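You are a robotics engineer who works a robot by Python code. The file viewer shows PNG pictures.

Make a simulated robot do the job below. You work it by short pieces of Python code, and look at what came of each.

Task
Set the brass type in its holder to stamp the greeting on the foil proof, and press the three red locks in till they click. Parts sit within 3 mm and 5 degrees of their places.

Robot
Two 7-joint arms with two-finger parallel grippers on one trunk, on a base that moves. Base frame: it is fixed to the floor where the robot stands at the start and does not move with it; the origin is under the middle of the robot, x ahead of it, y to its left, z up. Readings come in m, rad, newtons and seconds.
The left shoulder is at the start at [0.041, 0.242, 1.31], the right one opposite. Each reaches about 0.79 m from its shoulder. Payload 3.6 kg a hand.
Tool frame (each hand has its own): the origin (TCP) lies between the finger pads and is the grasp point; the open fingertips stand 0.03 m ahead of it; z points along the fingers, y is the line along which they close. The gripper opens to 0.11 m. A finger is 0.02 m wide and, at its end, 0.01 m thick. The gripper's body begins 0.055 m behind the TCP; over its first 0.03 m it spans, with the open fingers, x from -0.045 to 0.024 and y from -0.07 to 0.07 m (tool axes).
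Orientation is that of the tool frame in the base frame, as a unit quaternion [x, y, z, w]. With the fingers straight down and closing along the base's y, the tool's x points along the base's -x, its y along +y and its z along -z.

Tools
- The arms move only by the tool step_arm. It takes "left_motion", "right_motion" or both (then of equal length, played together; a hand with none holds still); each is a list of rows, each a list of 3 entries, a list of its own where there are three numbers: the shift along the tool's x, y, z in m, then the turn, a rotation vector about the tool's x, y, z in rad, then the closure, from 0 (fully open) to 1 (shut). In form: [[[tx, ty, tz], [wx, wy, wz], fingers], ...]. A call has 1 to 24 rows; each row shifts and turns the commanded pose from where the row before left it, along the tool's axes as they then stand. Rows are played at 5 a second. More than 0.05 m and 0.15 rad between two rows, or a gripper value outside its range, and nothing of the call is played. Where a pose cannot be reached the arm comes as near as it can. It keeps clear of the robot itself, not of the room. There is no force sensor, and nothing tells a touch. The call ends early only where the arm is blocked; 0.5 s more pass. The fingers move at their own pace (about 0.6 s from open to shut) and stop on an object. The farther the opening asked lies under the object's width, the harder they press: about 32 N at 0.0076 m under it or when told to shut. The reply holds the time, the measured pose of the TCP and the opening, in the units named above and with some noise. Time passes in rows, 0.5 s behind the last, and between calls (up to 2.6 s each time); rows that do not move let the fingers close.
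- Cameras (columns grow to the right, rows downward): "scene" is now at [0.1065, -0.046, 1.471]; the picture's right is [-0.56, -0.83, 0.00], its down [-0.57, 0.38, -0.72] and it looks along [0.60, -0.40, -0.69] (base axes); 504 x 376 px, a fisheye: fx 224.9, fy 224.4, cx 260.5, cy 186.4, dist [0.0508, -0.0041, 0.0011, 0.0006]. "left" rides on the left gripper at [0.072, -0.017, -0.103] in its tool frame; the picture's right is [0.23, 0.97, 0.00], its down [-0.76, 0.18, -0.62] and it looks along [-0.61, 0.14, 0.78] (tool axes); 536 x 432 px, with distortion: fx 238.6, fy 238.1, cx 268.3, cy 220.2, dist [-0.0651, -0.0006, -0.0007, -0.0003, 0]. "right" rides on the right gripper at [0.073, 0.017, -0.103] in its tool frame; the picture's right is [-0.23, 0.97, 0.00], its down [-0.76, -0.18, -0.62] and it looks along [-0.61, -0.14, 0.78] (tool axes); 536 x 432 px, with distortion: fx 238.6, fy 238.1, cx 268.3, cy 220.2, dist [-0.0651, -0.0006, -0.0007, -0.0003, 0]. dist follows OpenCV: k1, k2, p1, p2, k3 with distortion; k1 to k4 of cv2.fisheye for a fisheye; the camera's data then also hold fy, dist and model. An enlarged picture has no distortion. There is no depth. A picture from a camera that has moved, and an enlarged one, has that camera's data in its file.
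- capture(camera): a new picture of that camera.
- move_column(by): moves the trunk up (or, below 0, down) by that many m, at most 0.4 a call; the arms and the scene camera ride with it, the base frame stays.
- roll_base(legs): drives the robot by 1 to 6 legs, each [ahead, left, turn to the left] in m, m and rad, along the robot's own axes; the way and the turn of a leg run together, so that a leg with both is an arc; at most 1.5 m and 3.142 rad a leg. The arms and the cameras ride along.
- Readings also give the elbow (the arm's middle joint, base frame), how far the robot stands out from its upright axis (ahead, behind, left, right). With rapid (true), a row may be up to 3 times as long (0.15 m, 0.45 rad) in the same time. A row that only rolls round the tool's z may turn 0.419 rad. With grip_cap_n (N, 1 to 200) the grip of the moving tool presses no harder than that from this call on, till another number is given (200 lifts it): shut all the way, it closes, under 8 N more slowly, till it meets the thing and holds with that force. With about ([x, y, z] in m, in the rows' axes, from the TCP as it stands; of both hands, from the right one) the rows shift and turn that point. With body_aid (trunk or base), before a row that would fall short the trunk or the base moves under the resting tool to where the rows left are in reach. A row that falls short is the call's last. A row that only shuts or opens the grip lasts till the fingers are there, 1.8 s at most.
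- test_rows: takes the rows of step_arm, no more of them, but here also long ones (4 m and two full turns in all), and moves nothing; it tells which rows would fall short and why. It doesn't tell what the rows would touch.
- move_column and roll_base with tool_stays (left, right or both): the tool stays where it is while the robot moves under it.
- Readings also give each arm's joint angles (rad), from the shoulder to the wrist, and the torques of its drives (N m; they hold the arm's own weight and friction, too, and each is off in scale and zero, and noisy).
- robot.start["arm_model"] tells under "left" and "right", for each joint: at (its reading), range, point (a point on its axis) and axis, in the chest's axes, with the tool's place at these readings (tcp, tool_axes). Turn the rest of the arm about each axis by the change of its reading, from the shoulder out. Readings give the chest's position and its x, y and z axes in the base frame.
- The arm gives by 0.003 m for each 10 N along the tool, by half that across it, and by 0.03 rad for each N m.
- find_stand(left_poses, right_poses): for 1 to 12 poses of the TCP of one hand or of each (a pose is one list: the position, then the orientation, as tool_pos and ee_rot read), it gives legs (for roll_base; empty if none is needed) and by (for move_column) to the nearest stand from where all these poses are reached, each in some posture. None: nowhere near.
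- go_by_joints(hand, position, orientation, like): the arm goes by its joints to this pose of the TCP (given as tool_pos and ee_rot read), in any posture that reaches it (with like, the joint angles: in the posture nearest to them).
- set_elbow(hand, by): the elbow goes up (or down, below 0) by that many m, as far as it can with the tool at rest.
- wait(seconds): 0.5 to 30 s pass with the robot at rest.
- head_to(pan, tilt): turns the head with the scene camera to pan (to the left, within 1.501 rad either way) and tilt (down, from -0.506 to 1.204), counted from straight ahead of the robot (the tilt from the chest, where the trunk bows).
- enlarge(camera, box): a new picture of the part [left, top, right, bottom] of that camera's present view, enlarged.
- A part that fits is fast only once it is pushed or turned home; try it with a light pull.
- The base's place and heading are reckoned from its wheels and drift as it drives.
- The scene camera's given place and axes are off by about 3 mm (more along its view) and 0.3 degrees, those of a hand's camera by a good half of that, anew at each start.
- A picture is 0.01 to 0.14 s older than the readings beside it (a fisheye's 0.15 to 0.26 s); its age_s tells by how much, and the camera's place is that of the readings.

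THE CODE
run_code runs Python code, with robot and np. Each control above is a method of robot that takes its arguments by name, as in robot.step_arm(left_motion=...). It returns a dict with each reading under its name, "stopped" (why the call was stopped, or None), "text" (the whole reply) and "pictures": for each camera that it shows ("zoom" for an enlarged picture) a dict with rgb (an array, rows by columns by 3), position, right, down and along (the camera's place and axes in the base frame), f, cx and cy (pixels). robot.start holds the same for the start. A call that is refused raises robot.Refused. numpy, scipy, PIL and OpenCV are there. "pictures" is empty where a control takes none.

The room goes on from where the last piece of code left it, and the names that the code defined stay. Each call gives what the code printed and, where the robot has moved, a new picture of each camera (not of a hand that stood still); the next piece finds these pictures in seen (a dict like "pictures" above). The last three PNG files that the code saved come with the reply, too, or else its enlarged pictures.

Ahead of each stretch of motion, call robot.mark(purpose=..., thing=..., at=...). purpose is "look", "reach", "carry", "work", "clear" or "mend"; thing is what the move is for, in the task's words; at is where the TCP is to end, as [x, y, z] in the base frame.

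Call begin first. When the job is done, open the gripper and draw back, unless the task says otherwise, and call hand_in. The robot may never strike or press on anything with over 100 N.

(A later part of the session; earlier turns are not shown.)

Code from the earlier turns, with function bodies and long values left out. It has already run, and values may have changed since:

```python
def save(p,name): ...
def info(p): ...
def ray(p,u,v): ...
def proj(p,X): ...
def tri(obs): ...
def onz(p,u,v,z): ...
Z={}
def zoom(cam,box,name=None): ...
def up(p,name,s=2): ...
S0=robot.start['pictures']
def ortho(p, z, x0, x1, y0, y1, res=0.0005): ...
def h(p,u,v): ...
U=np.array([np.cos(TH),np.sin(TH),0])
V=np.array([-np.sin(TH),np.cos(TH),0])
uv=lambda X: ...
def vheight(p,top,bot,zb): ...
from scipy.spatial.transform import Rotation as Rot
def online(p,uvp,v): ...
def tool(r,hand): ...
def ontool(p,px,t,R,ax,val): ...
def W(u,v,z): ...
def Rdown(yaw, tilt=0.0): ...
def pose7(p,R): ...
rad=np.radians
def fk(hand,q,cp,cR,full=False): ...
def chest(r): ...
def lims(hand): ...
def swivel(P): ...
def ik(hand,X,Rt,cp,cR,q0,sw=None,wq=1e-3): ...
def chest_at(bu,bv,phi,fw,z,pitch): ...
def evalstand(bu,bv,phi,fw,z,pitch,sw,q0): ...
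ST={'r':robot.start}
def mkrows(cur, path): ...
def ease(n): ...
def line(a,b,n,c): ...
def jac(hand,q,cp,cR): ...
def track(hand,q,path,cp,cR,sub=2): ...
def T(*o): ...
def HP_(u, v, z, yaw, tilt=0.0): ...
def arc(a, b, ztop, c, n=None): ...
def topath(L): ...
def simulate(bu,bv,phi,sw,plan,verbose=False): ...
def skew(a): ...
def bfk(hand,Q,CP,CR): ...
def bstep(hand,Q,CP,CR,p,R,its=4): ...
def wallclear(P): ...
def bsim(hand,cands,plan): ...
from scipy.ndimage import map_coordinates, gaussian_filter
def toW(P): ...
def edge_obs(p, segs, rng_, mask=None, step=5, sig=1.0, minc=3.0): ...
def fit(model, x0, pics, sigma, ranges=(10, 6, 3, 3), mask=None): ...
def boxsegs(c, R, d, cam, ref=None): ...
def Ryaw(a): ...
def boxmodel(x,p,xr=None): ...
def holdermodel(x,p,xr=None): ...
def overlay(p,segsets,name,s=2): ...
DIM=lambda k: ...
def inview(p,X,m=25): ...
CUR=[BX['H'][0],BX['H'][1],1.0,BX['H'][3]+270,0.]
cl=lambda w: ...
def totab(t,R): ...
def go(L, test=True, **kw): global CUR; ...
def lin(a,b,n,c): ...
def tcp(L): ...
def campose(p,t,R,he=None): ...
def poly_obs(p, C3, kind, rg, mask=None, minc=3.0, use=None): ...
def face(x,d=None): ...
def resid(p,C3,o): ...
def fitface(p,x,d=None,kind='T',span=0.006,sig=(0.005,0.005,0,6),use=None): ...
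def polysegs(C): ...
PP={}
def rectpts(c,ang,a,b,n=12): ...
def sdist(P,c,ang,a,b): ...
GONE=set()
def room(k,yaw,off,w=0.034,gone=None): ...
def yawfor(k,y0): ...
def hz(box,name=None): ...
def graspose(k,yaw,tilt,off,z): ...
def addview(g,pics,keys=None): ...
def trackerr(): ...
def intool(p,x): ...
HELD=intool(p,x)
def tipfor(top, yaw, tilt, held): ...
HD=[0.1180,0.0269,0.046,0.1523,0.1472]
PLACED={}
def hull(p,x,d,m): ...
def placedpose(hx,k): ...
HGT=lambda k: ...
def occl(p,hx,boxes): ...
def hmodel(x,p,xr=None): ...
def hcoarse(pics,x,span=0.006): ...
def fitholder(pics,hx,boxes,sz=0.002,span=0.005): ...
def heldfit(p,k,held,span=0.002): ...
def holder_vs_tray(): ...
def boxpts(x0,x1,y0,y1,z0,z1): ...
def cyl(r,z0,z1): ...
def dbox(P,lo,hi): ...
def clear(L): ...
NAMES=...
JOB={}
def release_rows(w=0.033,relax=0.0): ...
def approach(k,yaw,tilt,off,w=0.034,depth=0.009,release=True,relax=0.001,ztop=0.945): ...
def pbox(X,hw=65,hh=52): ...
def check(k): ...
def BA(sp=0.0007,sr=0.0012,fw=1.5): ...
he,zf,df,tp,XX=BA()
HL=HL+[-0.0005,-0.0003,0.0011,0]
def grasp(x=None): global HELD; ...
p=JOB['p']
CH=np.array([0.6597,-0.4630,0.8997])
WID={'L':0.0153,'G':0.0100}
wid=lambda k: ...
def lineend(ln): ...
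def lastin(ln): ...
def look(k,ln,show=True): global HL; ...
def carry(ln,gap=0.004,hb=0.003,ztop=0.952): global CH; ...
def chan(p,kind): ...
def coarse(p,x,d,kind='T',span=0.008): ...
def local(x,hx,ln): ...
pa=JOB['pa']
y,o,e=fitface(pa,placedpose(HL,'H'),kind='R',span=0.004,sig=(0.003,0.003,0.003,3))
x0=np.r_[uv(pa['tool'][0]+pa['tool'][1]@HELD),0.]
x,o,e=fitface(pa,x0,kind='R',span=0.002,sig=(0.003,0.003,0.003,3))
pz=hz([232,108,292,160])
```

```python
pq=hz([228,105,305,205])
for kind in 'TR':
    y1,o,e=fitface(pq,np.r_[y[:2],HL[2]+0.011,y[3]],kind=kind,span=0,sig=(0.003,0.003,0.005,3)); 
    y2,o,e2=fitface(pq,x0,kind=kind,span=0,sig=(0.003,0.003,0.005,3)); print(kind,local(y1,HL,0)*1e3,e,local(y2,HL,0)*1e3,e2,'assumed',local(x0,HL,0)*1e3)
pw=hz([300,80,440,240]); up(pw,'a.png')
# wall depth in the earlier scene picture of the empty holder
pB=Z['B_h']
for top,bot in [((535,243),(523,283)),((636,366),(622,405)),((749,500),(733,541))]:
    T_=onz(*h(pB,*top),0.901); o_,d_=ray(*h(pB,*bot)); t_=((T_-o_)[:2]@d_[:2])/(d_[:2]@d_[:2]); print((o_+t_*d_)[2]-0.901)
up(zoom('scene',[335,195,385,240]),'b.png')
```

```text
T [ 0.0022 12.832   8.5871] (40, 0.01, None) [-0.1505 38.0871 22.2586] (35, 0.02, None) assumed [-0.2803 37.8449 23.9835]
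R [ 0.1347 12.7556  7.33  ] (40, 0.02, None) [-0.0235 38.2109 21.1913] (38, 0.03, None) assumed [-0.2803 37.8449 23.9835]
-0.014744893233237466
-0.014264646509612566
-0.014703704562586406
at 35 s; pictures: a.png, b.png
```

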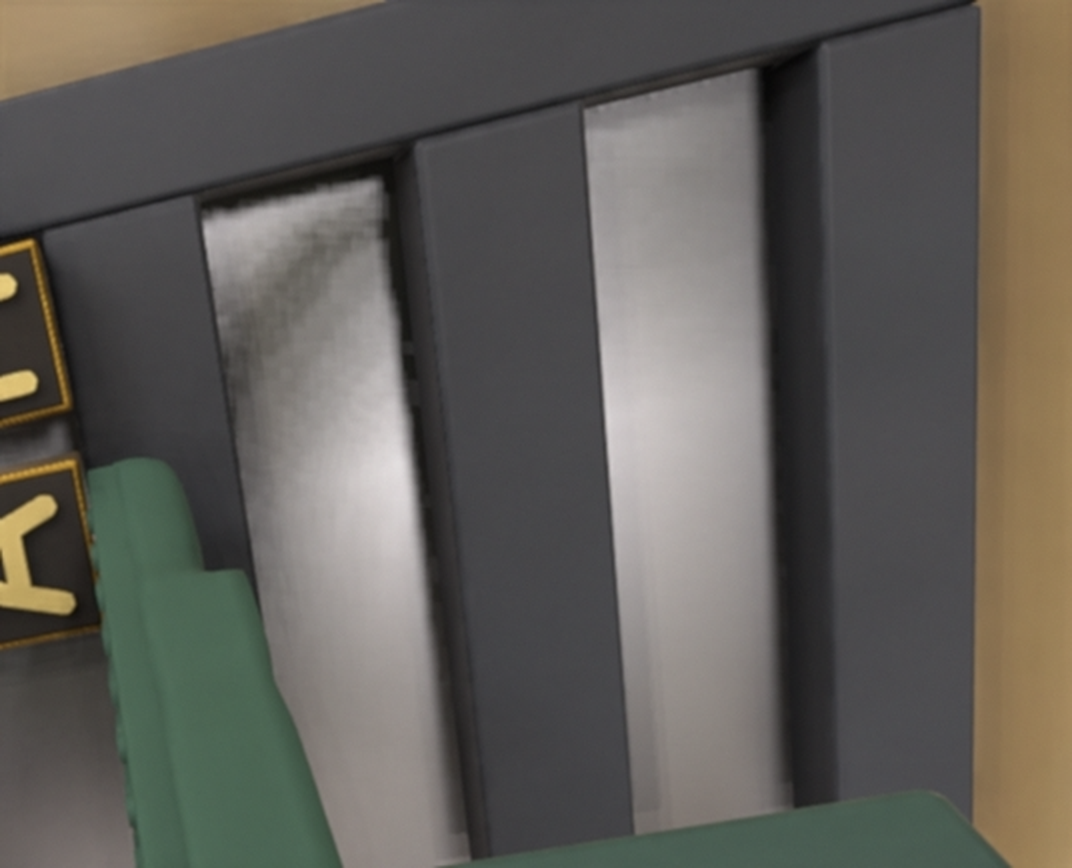

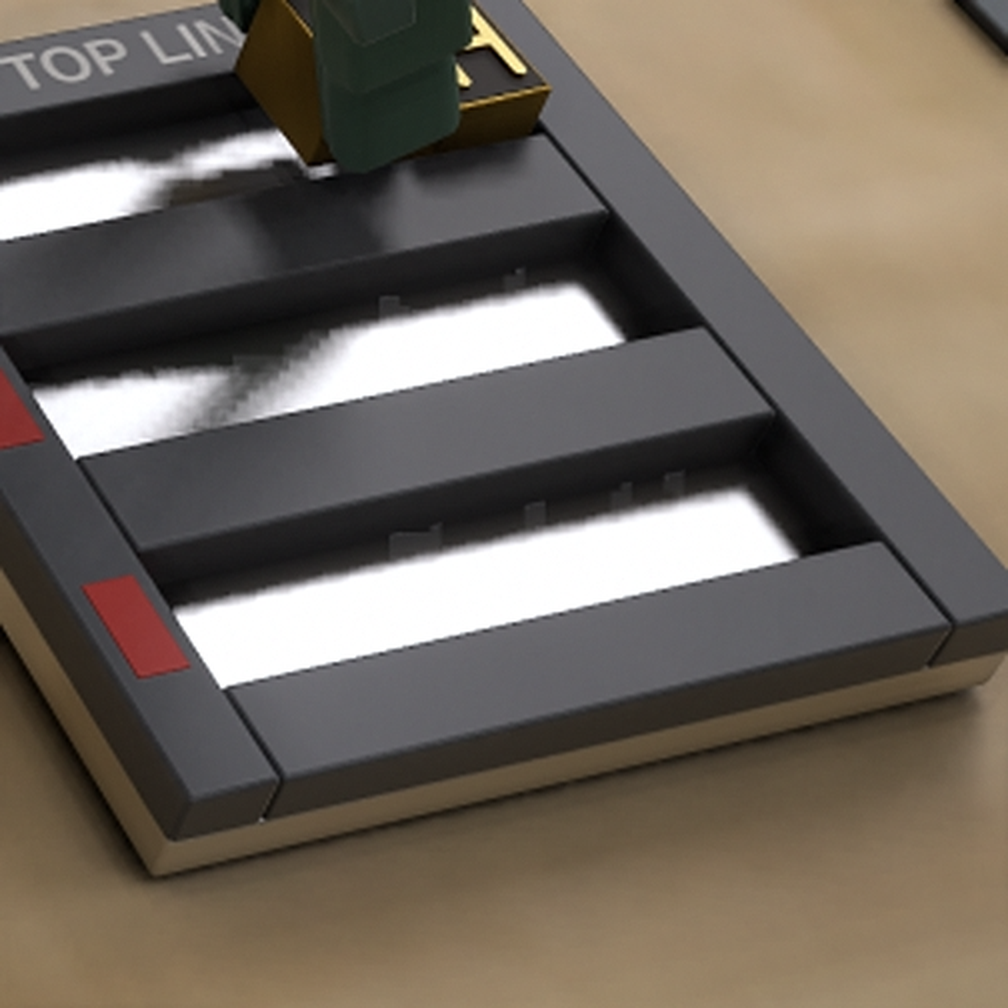

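```python
def onu(p,px,u):
    o,d=ray(p,*px); return uv(o+d*(u-o@U)/(d@U))
T_=uv(onz(*h(pw,829,400),HL[2])); print(T_,onu(pw,h(pw,774,400)[1:],T_[0]+0.0003)[2]-HL[2])
T_=uv(onz(*h(pw,439,400),HL[2])); print(T_,onu(pw,h(pw,412,400)[1:],T_[0]+0.0003)[2]-HL[2])
ps=zoom('scene',[335,195,385,240])
def vdrop(p,top,bot,z):
    T_=onz(*h(p,*top),z); o_,d_=ray(*h(p,*bot)); t_=((T_-o_)[:2]@d_[:2])/(d_[:2]@d_[:2]); return (o_+t_*d_)[2]-z
print('outer grey',vdrop(ps,(192,800),(176,840),0.901),'total',vdrop(ps,(192,800),(158,878),0.901),'inner',vdrop(ps,(775,413),(762,455),0.901))
B=onz(*h(ps,538,136),0.901); o_,d_=ray(*h(ps,550,88)); t_=((B-o_)[:2]@d_[:2])/(d_[:2]@d_[:2]); print('H above rail',(o_+t_*d_)[2]-0.901, local(uv(B),[0.6657,-0.4058,0.901,0],0)*1e3)
pe=hz([400,150,450,200]); I=pe['rgb']; up(pe,'a.png')
```

```text
[ 0.6013 -0.4242  0.8993] -0.01218337490920618
[ 0.6476 -0.4341  0.8993] -0.012471434754493305
outer grey -0.010410716841426693 total -0.020875476902446954 inner -0.009710939532765028
H above rail 0.011179475758134716 [-14.5412   2.1966   0.    ]
at 35 s; pictures: a.png
```

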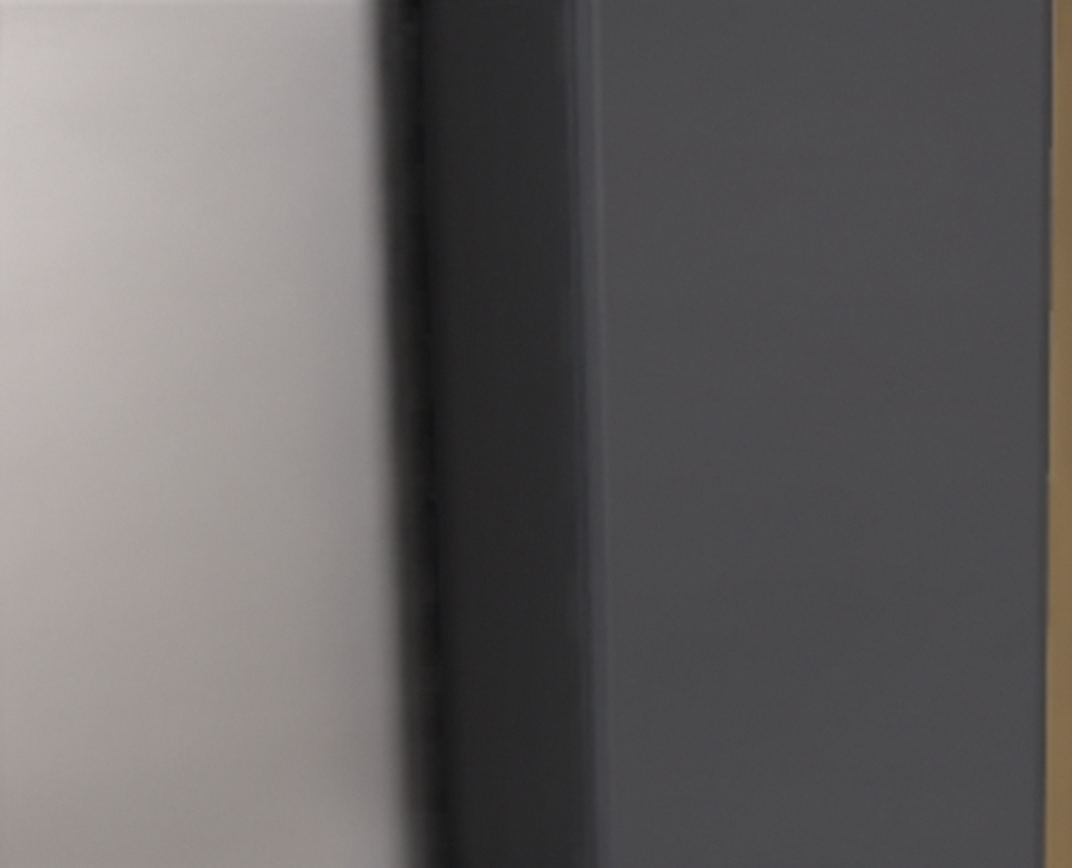

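```python
DEPTH=0.010; PLACED['H']=(0,0.0129)
def look(k,ln,show=True):
    global HL
    pa=hz([200,85,340,205]); t,R=pa['tool']
    pp=campose(dict(S0['right']),t,R); C=proj(pp,hmodel(HL,pp)[-4:,0]); 
    pc=hz([max(C[:,0].min()-12,0),max(C[:,1].min()-12,0),min(C[:,0].max()+12,536),260])
    x0=np.r_[uv(t+R@HELD),0.]
    if k[0] in 'LG': x,e=fitbox(pa,k,x0,held=True); sets=[(boxmodel(np.r_[x,BD[k[0]]],pa),(0,255,0))]
    else: x,o,e=fitface(pa,x0,span=0.002); sets=[(polysegs(face(x)),(0,255,0))]
    hx,eh=fitholder([pc],HL,[(x,(0.025,wid(k),HGT(k)))],span=0.004); HL=hx
    du,s,zz=local(x,hx,ln); pv=lastin(ln); sp=None
    print('piece',e,'slip',np.round((intool(pa,x)-HELD)*1e3,1),'holder',hx,eh)
    if k[0] not in 'LG':
        xs,o,es=fitface(pa,x,span=0,sig=(0.003,0.003,0.005,3)); print('  by size: height %.1f along %.2f'%(local(xs,hx,ln)[2]*1e3,local(xs,hx,ln)[1]*1e3),es)
    if pv and pv[0] not in 'LG':
        y,o,e2=fitface(pa,placedpose(hx,pv),kind='R',span=0.004); sets.append((polysegs(face(y)),(0,255,255))); l=local(y,hx,ln); sp=l[1]
        ys,o,es=fitface(pa,y,span=0,sig=(0.003,0.003,0.005,3))
        print('  before it:',pv,'across %.2f along %.2f (noted %.2f) yaw %.1f; by size height %.1f'%(l[0]*1e3,l[1]*1e3,PLACED[pv][1]*1e3,y[3]-hx[3],local(ys,hx,ln)[2]*1e3),e2)
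    print('  across %.2f along %.2f (aim %.2f) bottom above rails %.2f yaw %.2f'%(du*1e3,s*1e3,(lineend(ln)+wid(k)/2)*1e3,(zz-HGT(k))*1e3,x[3]-hx[3]),'torques',ST['r']['right_joint torques'])
    if show: overlay(pc,[(hmodel(hx,pc),(255,0,255))],'b.png',1); overlay(pa,[(hmodel(hx,pa),(255,0,255))]+sets,'a.png')
    JOB['m']=dict(du=du,s=s,hb=zz-HGT(k),dy=x[3]-hx[3],sp=sp); JOB['pa']=pa; return JOB['m']
m=JOB['m']; a=np.array(CUR); c=cl(0.020); du=-0.0003
b1=a+[-du,-0.0005,-m['hb']-0.002,-0.3,0]; b2=a+[-du,-0.002,-m['hb']-0.0065,-0.3,0]; b3=a+[-du,-0.005,-m['hb']-0.0075,-0.3,0]; b4=a+[-du,0.0300-m['s'],-m['hb']-0.0075,-0.3,0]
robot.mark(purpose='carry',thing='brass type A',at=tcp(b4))
go([tuple(b)+(c,) for b in (b1,b2,b3,b4)])
m=look('A1',0)
```

```text
t=36.1 at [  0.7062  -0.436    0.9095 269.7    -22.    ] err mm [-0.5  1.1 -1.3] deg [0.19 0.17 0.02] w 0.0246 q [1.573, 1.496, -1.756, 1.943, 1.803, -1.909, -0.106]
piece (36, 0.13, 33) slip [-0.1  0.1 -0. ] holder [ 0.66   -0.4081  0.899   0.0071] (149, 0.23)
  by size: height 14.3 along 31.39 (36, 0.01, None)
  before it: H across -0.83 along 11.53 (noted 12.90) yaw 0.1; by size height 9.0 (30, 0.05, 55)
  across -0.66 along 31.18 (aim 32.90) bottom above rails -6.48 yaw 0.39 torques [7.02, 3.22, 5.77, -0.45, -0.54, -0.83, -0.06]
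at 36 s; pictures: scene, right, b.png, a.png
```

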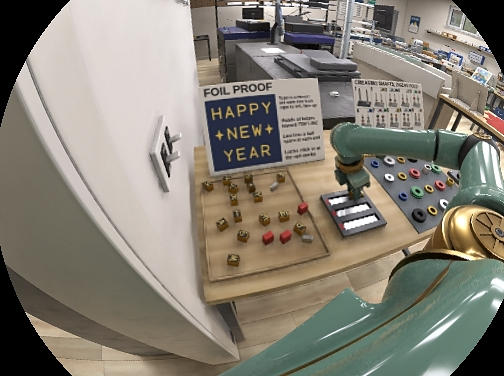

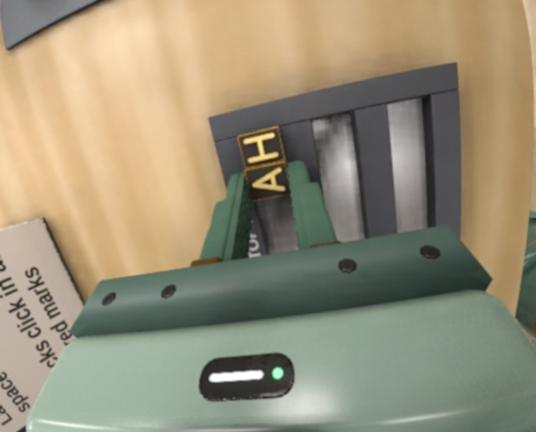

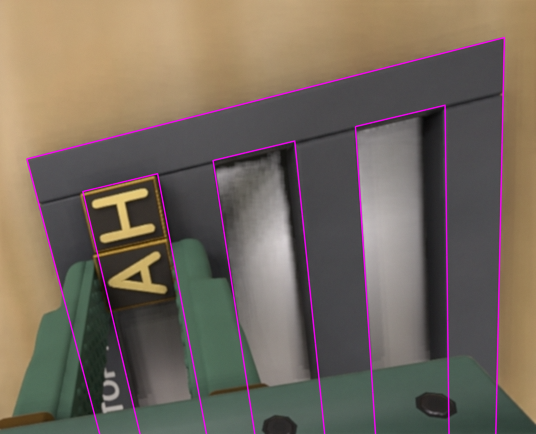

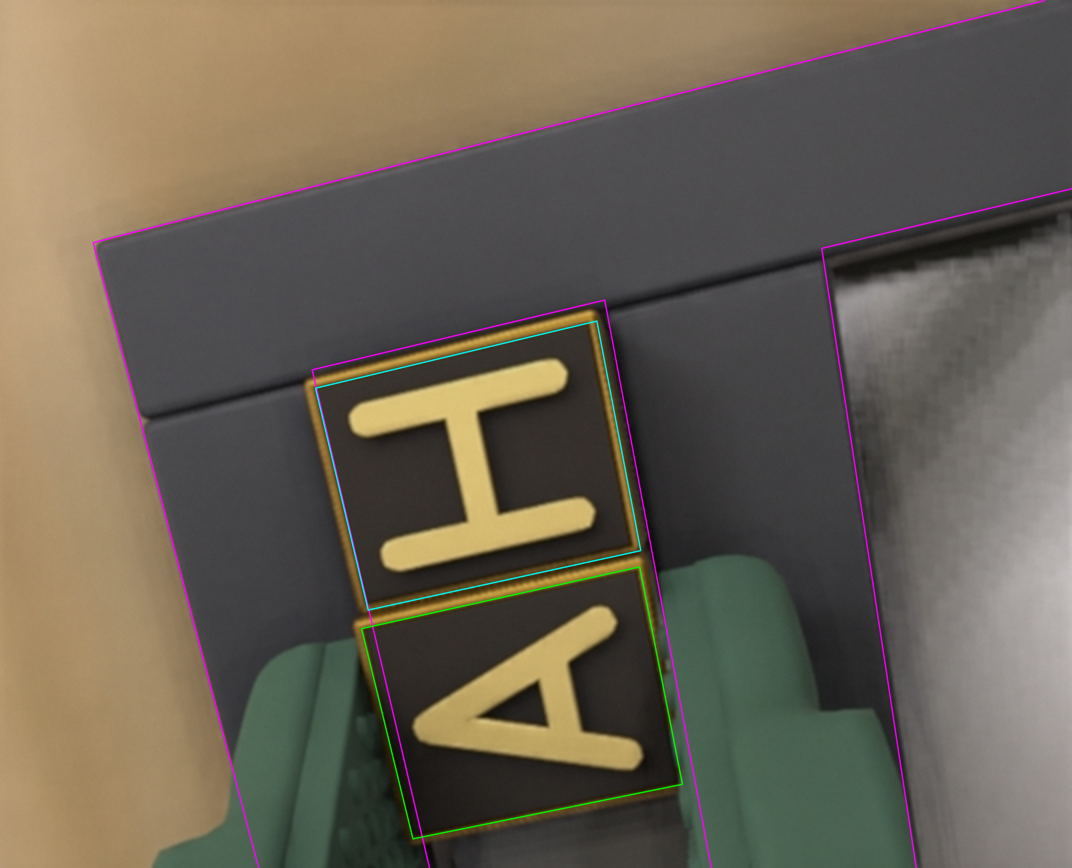

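```python
a=np.array(CUR); b1=a+[0.0005,-0.0005,-0.002,0,0]; b2=a+[0.0005,-0.002,-0.0038,0,0]
robot.mark(purpose='work',thing='brass type A',at=tcp(b2))
go([tuple(b)+(c,) for b in (b1,b2)])
m=look('A1',0); up(zoom('scene',[335,180,380,225]),'c.png')
```

```text
t=36.8 at [  0.7067  -0.438    0.9057 269.7    -22.    ] err mm [0.4 4.6 2.2] deg [ 0.2   0.51 -0.02] w 0.0246 q [1.567, 1.496, -1.756, 1.934, 1.798, -1.895, -0.117]
piece (35, 0.15, 32) slip [-0.   0.1 -0. ] holder [ 0.6612 -0.4058  0.9005  0.0675] (148, 0.24)
  by size: height 12.3 along 30.53 (36, 0.03, None)
  before it: H across -0.82 along 10.08 (noted 12.90) yaw 0.0; by size height 8.6 (20, 0.01, 52)
  across -0.42 along 30.30 (aim 32.90) bottom above rails -8.33 yaw 0.40 torques [6.58, 4.65, 5.0, -1.54, -1.2, -1.23, -0.07]
at 37 s; pictures: scene, b.png, a.png, c.png
```

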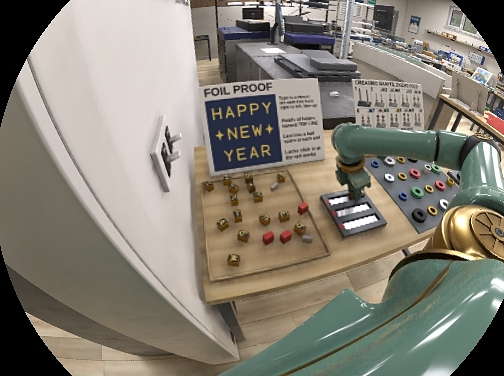

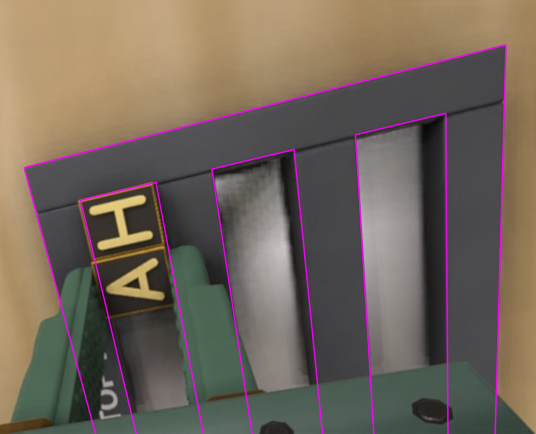

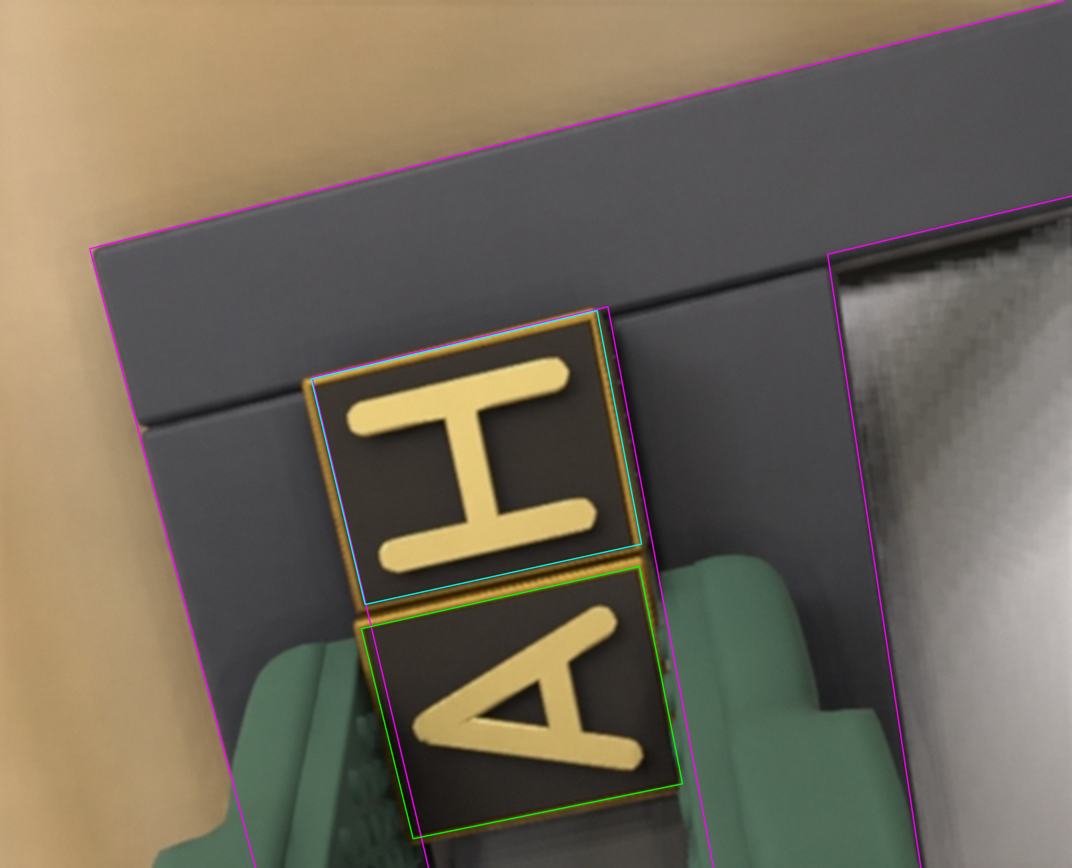

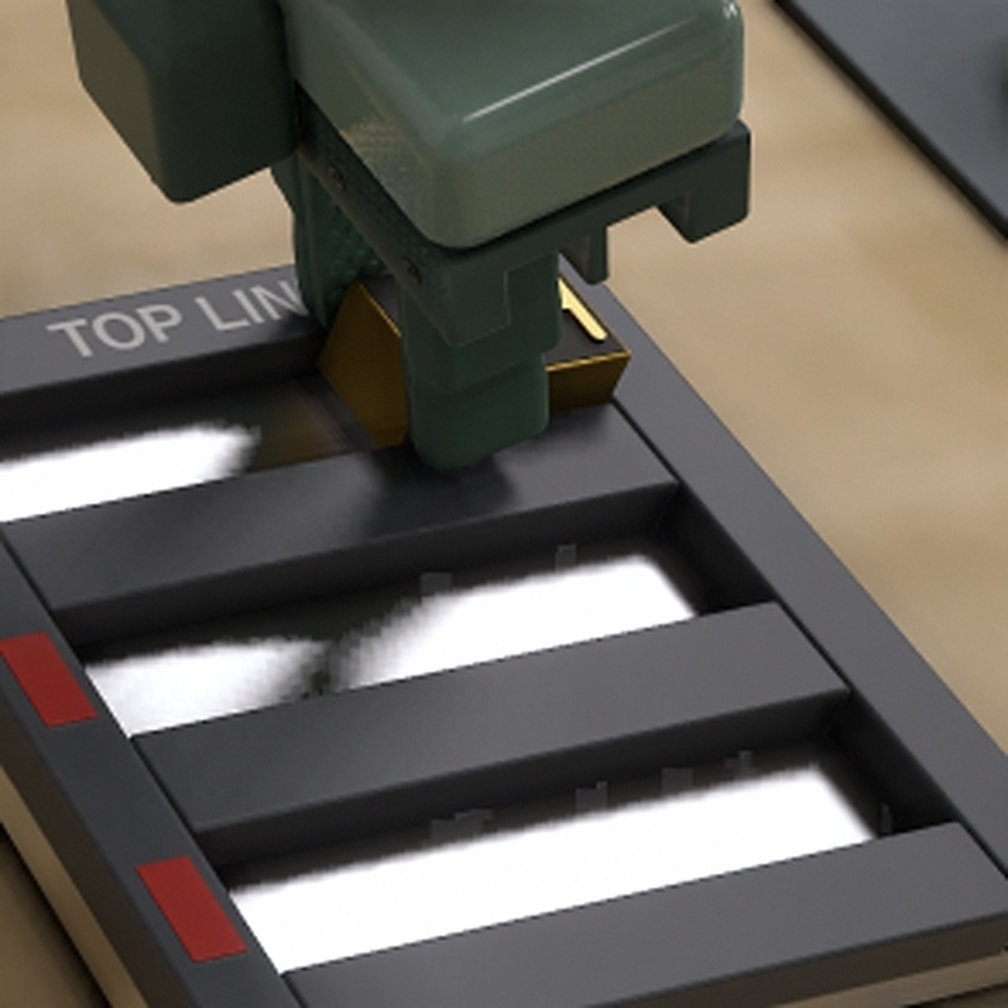

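```python
a=np.array(CUR); b1=a+[0.0,0.0022,-0.0012,0,0]
robot.mark(purpose='work',thing='brass type A',at=tcp(b1))
go([tuple(b1)+(c,)])
m=look('A1',0)
```

```text
t=37.4 at [  0.7067  -0.4358   0.9045 269.7    -22.    ] err mm [0.4 2.4 3.5] deg [0.12 0.18 0.04] w 0.0246 q [1.567, 1.492, -1.756, 1.936, 1.798, -1.901, -0.112]
piece (35, 0.16, 31) slip [-0.   0.1 -0. ] holder [ 0.6612 -0.4058  0.9006 -0.0348] (147, 0.28)
  by size: height 12.3 along 30.67 (36, 0.02, None)
  before it: H across -0.80 along 10.86 (noted 12.90) yaw -0.0; by size height 15.5 (20, 0.0, 53)
  across -0.43 along 30.44 (aim 32.90) bottom above rails -8.34 yaw 0.50 torques [6.12, 2.13, 4.48, -0.15, -0.31, -0.52, 0.01]
at 37 s; pictures: scene, b.png, a.png
```

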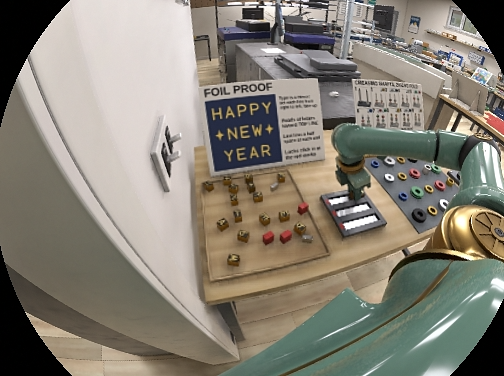

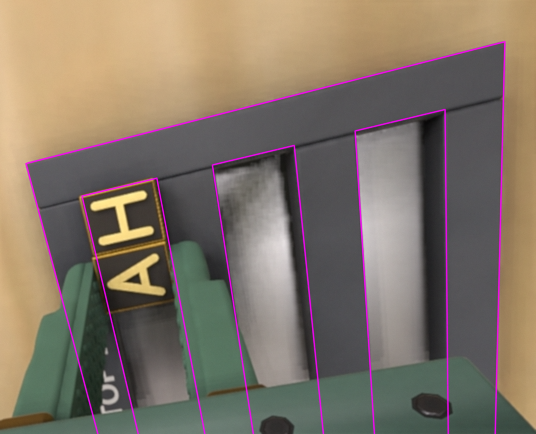

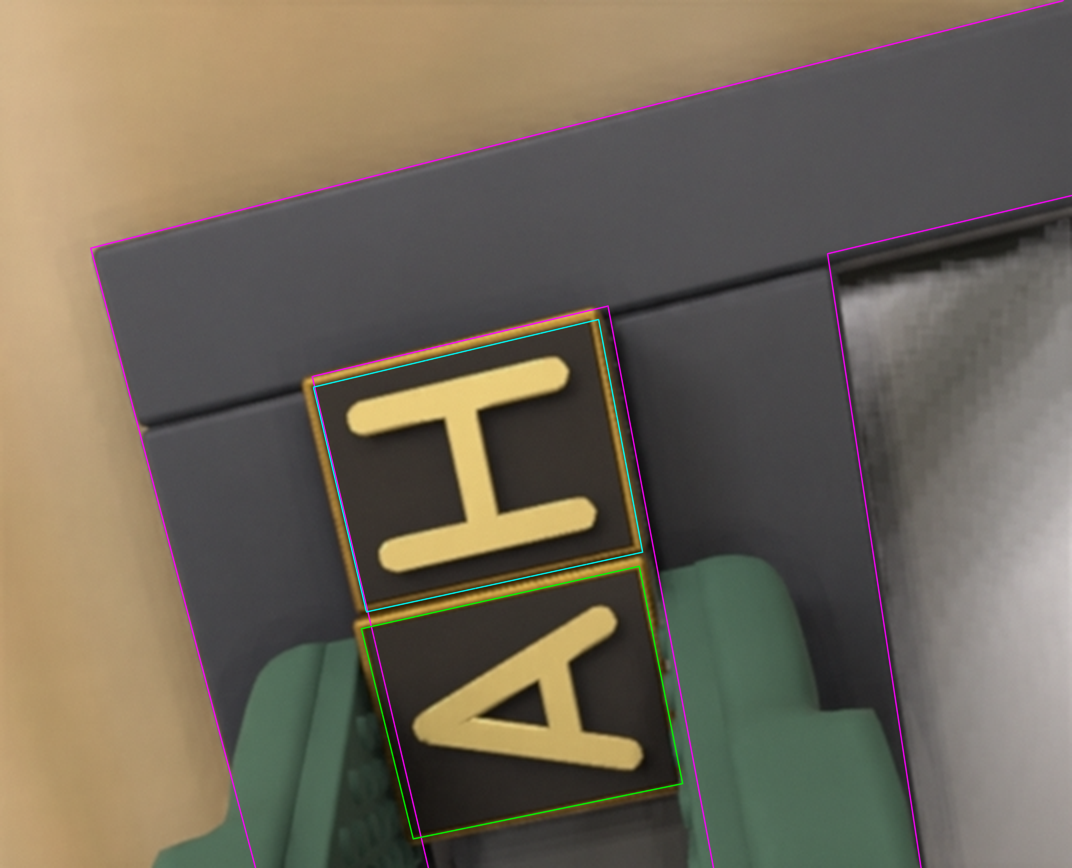

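```python
PLACED['H']=(0,0.0106); PLACED['A1']=(0,0.0305)
for off in (-0.004,-0.002,0,0.002,0.004): print(off,'G2',room('G2',335.3,off,0.033)[0],room('G2',155.3,off,0.033)[0],'P2',room('P2',301,off,0.032)[0])
def release_rows(w=0.033,relax=(0,0)):
    a=np.array(CUR); a[1]+=relax[0]; a[2]+=relax[1]
    return [tuple(a)+(cl(w),)],a
x=approach('P1',327,0,0.002,relax=(0,0.002))
def holderview(name='b.png'):
    p=zoom('scene',[322,180,382,240]); up(p,name); return p
ph=holderview()
```

```text
-0.004 G2 (np.float64(0.1), 'P2') (np.float64(8.1), 'P2') P2 (np.float64(4.8), 'G2')
-0.002 G2 (np.float64(2.1), 'P2') (np.float64(6.1), 'P2') P2 (np.float64(3.2), 'G2')
0 G2 (np.float64(4.1), 'P2') (np.float64(4.1), 'P2') P2 (np.float64(1.5), 'G2')
0.002 G2 (np.float64(6.1), 'P2') (np.float64(2.1), 'P2') P2 (np.float64(-0.1), 'G2')
0.004 G2 (np.float64(8.1), 'P2') (np.float64(0.1), 'P2') P2 (np.float64(-1.8), 'G2')
room (np.float64(21.0), 'L1') clear [ 60  43 180]
t=38.0 at [  0.7067  -0.4358   0.9065 269.7    -22.    ] err mm [-0.4  1.2  0.3] deg [-0.47  0.16 -0.01] w 0.0339 q [1.567, 1.494, -1.754, 1.934, 1.801, -1.904, -0.103]
t=41.0 at [  0.6538  -0.081    0.9177 326.6468   0.    ] err mm [-1.3  0.8 -0.4] deg [-0.08  0.21 -0.09] w 0.0339 q [1.58, 0.785, -1.655, 2.04, 1.962, -1.756, -0.405]
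P1 seen [ 0.6539 -0.0837  0.9037 56.5897] (40, 0.05, 68) shift [-1.5758 -1.5519  0.     -0.0571]
at 41 s; pictures: scene, right, a.png, b.png
```

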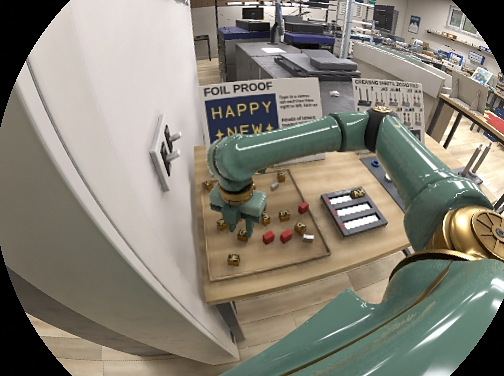

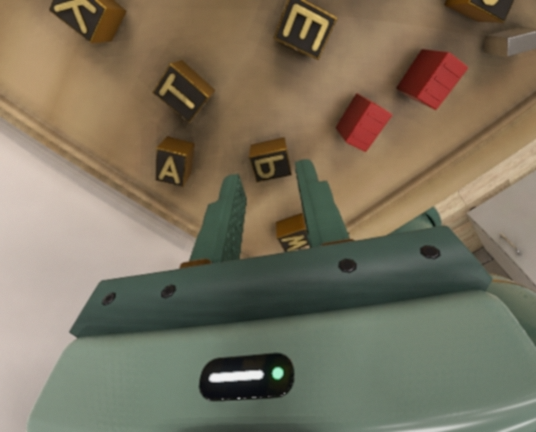

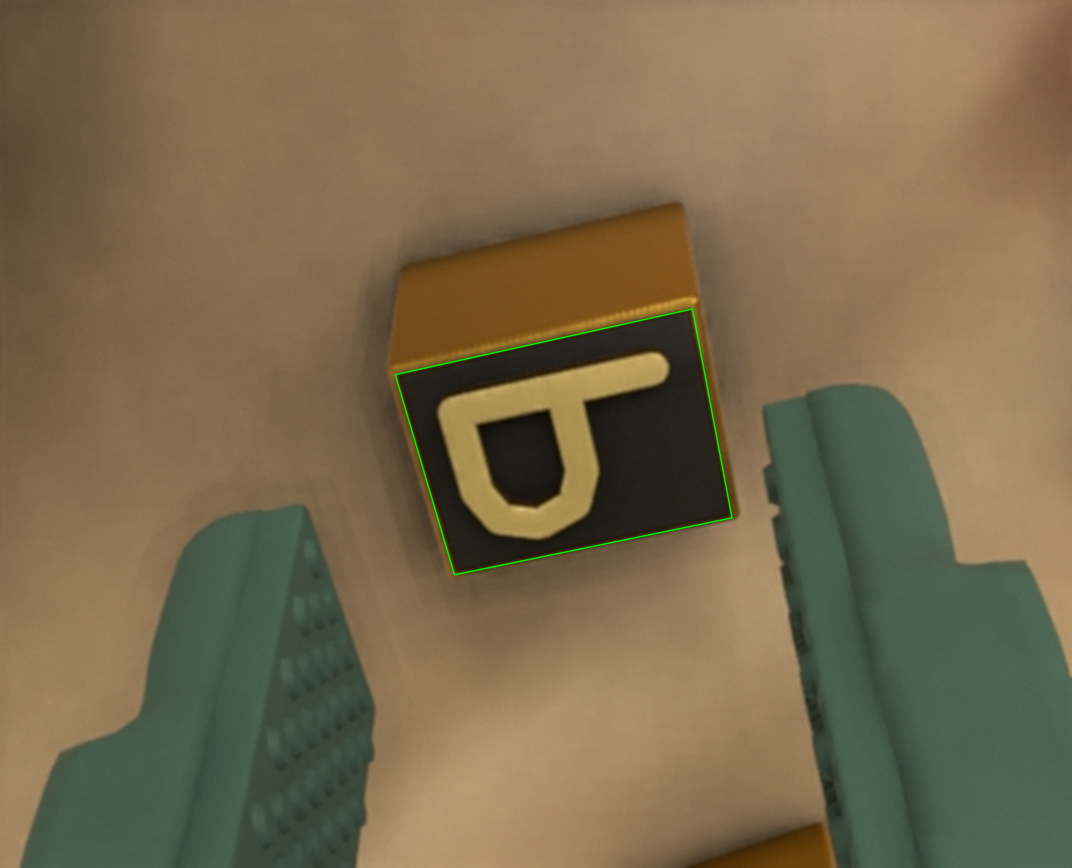

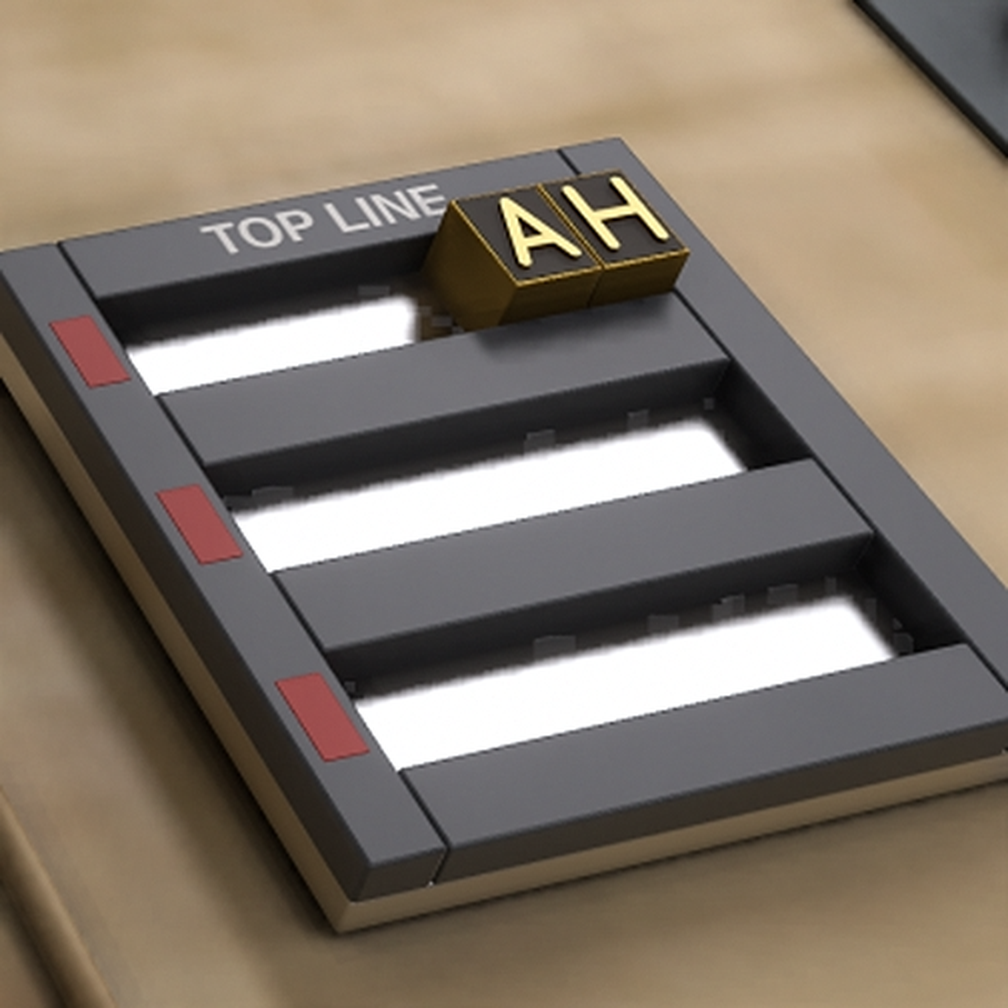

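```python
HGT=lambda k:{'L':0.0277,'G':0.0195}.get(k[0],0.0223)
WID={'L':0.0153,'G':0.0100}; wid=lambda k:WID.get(k[0],0.0199)
def heldfit(p,k,x0):
    if k[0] in 'LG':
        x,e=fitbox(p,k,x0,held=True); return x,e,[(boxmodel(np.r_[x,BD[k[0]]],p),(0,255,0))]
    x,o,e=fitface(p,x0,span=0.003)
    x,o,e=fitface(p,x,span=0,sig=(0.003,0.003,0.004,3)); return x,e,[(polysegs(face(x)),(0,255,0))]
def grasp(x=None):
    global HELD
    k=JOB['k']; x=JOB['x'] if x is None else x; PP[k]=np.array(x); err=trackerr(); w=JOB['w']
    g=np.array(graspose(k,yawfor(k,JOB['yaw']),JOB['tilt'],JOB['off'],x[2]-JOB['depth'])); g[:3]-=err[:3]*0.5
    robot.mark(purpose='reach',thing=NAMES[k[0]],at=tcp(g))
    mid=g.copy(); mid[2]=max(x[2]+0.005,(CUR[2]+x[2])/2)
    low=g.copy(); low[2]+=0.005
    r=go([tuple(mid)+(cl(w),),tuple(low)+(cl(w),),tuple(g)+(cl(w),),tuple(g)+(cl(w),),tuple(g)+(cl(0.020),)])
    p=hz([205,125,335,230]); JOB['pg']=p
    x2,e,sets=heldfit(p,k,x)
    HELD=intool(p,x2); print('held',HELD*1000,e,'z by size %.4f'%x2[2]); overlay(p,sets,'c.png',1)
    ok=0.0235<r['right_grip_width']<0.0262 and abs(HELD[1])<0.0012 and e is not None and abs(x2[2]-x[2])<0.004
    GONE.add(k); JOB['last']=NAMES[k[0]]; return ok
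def look(k,ln,show=True):
    global HL
    pa=hz([200,85,340,205]); t,R=pa['tool']
    pp=campose(dict(S0['right']),t,R); C=proj(pp,hmodel(HL,pp)[-4:,0]); 
    pc=hz([max(C[:,0].min()-12,0),max(C[:,1].min()-12,0),min(C[:,0].max()+12,536),260])
    x,e,sets=heldfit(pa,k,np.r_[uv(t+R@HELD),0.])
    hx,eh=fitholder([pc],HL,[(x,(0.025,wid(k),HGT(k)))],span=0.004); HL=hx
    du,s,zz=local(x,hx,ln); pv=lastin(ln); sp=None
    print('piece',e,'slip',np.round((intool(pa,x)-HELD)*1e3,1),'holder',hx,eh)
    if pv and pv[0] not in 'LG':
        y,o,e2=fitface(pa,placedpose(hx,pv),kind='R',span=0.004); sets.append((polysegs(face(y)),(0,255,255))); l=local(y,hx,ln); sp=l[1]
        print('  before it:',pv,'across %.2f along %.2f (noted %.2f) yaw %.1f'%(l[0]*1e3,l[1]*1e3,PLACED[pv][1]*1e3,y[3]-hx[3]),e2)
    print('  across %.2f along %.2f (aim %.2f) bottom above rails %.2f yaw %.2f'%(du*1e3,s*1e3,(lineend(ln)+wid(k)/2)*1e3,(zz-HGT(k))*1e3,x[3]-hx[3]),'torques',ST['r']['right_joint torques'])
    if show: overlay(pc,[(hmodel(hx,pc),(255,0,255))],'b.png',1); overlay(pa,[(hmodel(hx,pa),(255,0,255))]+sets,'a.png')
    JOB['m']=dict(du=du,s=s,hb=zz-HGT(k),dy=x[3]-hx[3],sp=sp); JOB['pa']=pa; return JOB['m']
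def insert(over=0.0010):
    k=JOB['k']; ln=JOB['ln']; m=JOB['m']; a=np.array(CUR); c=cl(0.020); aim=lineend(ln)+wid(k)/2
    dy=-np.clip(m['dy'],-2,2)
    at=lambda s,hb:tuple(a+[-m['du'],s-m['s'],hb-m['hb'],dy,0])+(c,)
    s1=max(min(m['s'],aim+0.003),aim+0.002)
    L=[at(s1,min(m['hb'],0.0015))]+([at(s1,0.0005)] if abs(m['du'])>0.0009 else [])+[at(aim+0.002,-0.005),at(aim-over,-0.008),at(aim-over,-0.0085),at(aim-0.0003,-0.0105)]
    robot.mark(purpose='carry',thing=NAMES[k[0]],at=tcp(L[-1])); go(L)
    return look(k,ln)
if grasp(): m=carry(0,hb=0.004)
```

```text
t=42.6 at [  0.6528  -0.083    0.8948 326.5897   0.    ] err mm [ 0.3  1.5 -0. ] deg [-0.13  0.21 -0.09] w 0.0250 q [1.522, 0.789, -1.662, 2.026, 1.89, -1.719, -0.429]
held [ 0.9105  0.2424 20.7778] (38, 0.03, None) z by size 0.9040
t=45.9 at [  0.7062  -0.4099   0.9177 270.       0.    ] err mm [-1.  -0.9 -2.2] deg [-0.36  0.23 -0.11] w 0.0250 q [1.539, 1.63, -1.639, 1.892, 1.99, -1.613, -0.471]
piece (32, 0.04, None) slip [-0.6 -0.1  0.8] holder [ 0.6605 -0.4046  0.8977 -0.3501] (193, 0.78)
  before it: A1 across -0.36 along 30.16 (noted 30.50) yaw 0.4 (40, 0.28, 52)
  across -1.32 along 52.40 (aim 50.40) bottom above rails 3.88 yaw 0.27 torques [7.36, 2.66, 6.79, 0.34, 0.01, -0.1, -0.01]
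  CH error [1.3 2.  0.1]
at 46 s; pictures: scene, right, c.png, b.png, a.png
```

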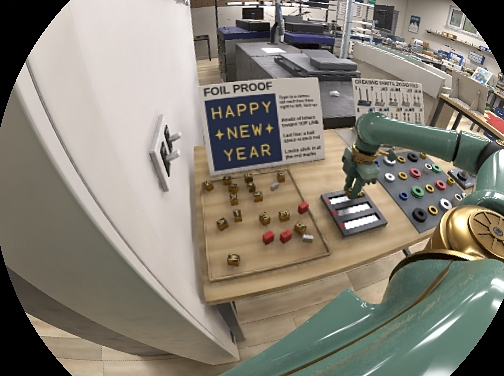

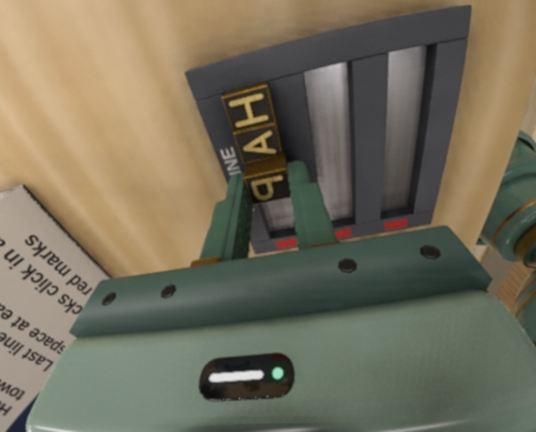

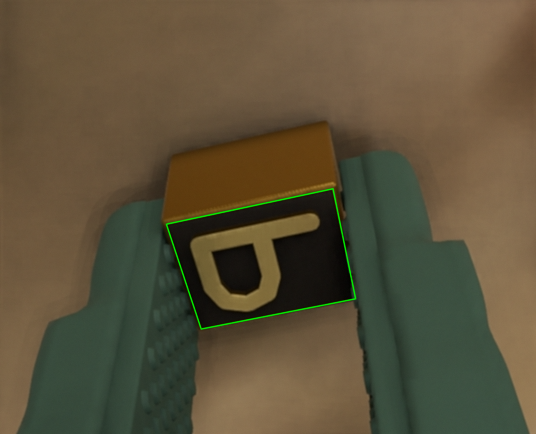

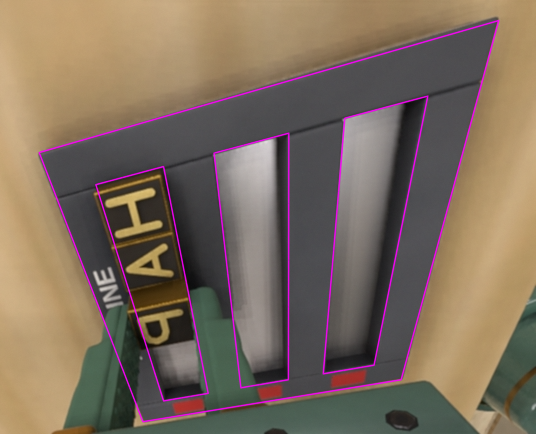

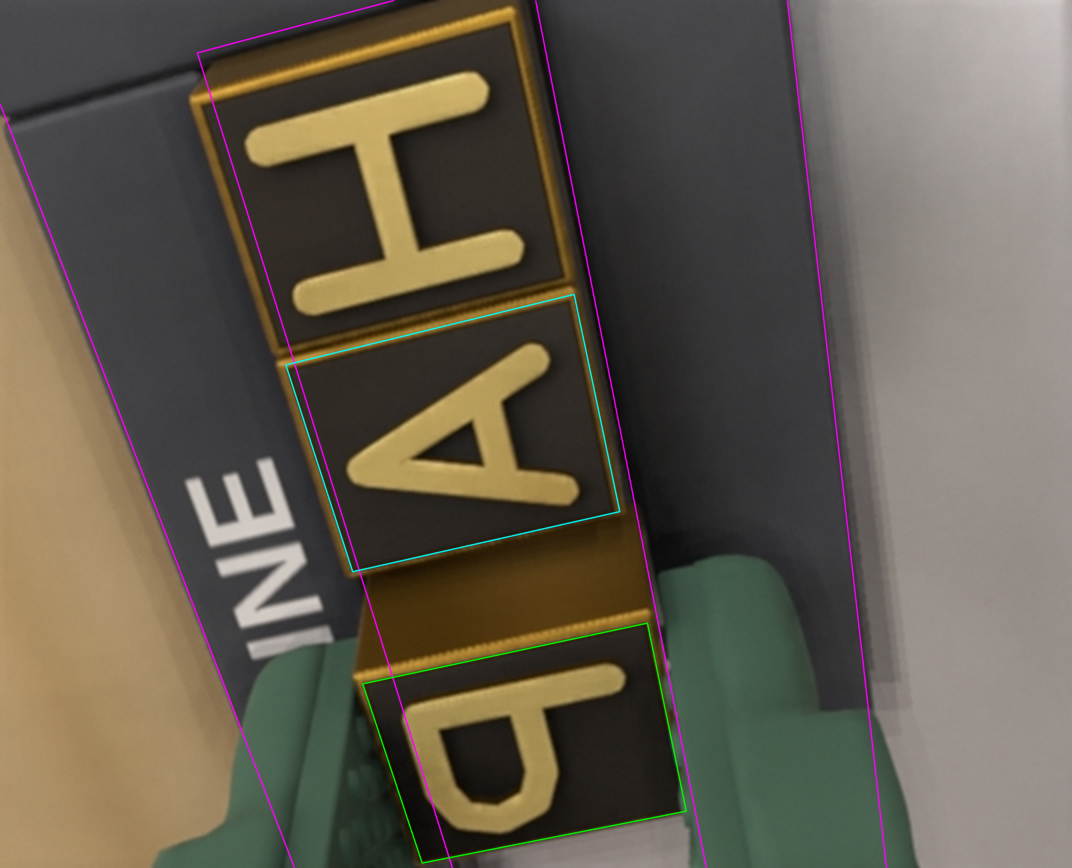

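```python
def hmodel6(x,p,xr=None):
    S=holdermodel(np.r_[x[:4],x[6:11] if len(x)>6 else HD],p); c=W(*x[:3])
    return c+(S-c)@Rot.from_rotvec(rad(x[4])*U+rad(x[5])*V).as_matrix().T
def omask(p,X,i):
    q=np.round(proj(p,X)).astype(int); Hh,Ww=p['occ'].shape
    return p['occ'][np.clip(q[:,1],0,Hh-1),np.clip(q[:,0],0,Ww-1)]==0
xp=heldfit(JOB['pa'],'P1',np.r_[uv(JOB['pa']['tool'][0]+JOB['pa']['tool'][1]@HELD),0.])[0]
pics=[hz([175,30,340,170]),hz([320,0,480,135]),hz([320,120,460,245]),hz([200,150,350,265])]
for p in pics: p['occ']=occl(p,HL,[(xp,(0.025,0.02,0.0223))])
x6,e=fit(hmodel6,np.r_[HL,0,0,HD],pics,[.003,.003,.003,1,.5,.5,.001,.0005,0,.001,.001],ranges=(8,5,3,2),mask=omask); print(x6,e)
x6b,e=fit(hmodel6,np.r_[HL,0,0,HD],pics,[.003,.003,.003,1,0,0,.001,.0005,0,.001,.001],ranges=(8,5,3,2),mask=omask); print(x6b,e)
for p,n in zip(pics[1:],'abc'): overlay(p,[(hmodel6(x6,p),(255,0,255))],n+'.png')
```

```text
[ 0.6603 -0.4048  0.8979  0.0242  0.1203 -0.0274  0.1168  0.0265  0.046   0.1527  0.1477] (323, 0.16)
[ 0.6603 -0.4047  0.8978  0.0469  0.      0.      0.1169  0.0265  0.046   0.1527  0.1479] (324, 0.16)
at 46 s; pictures: a.png, b.png, c.png
```

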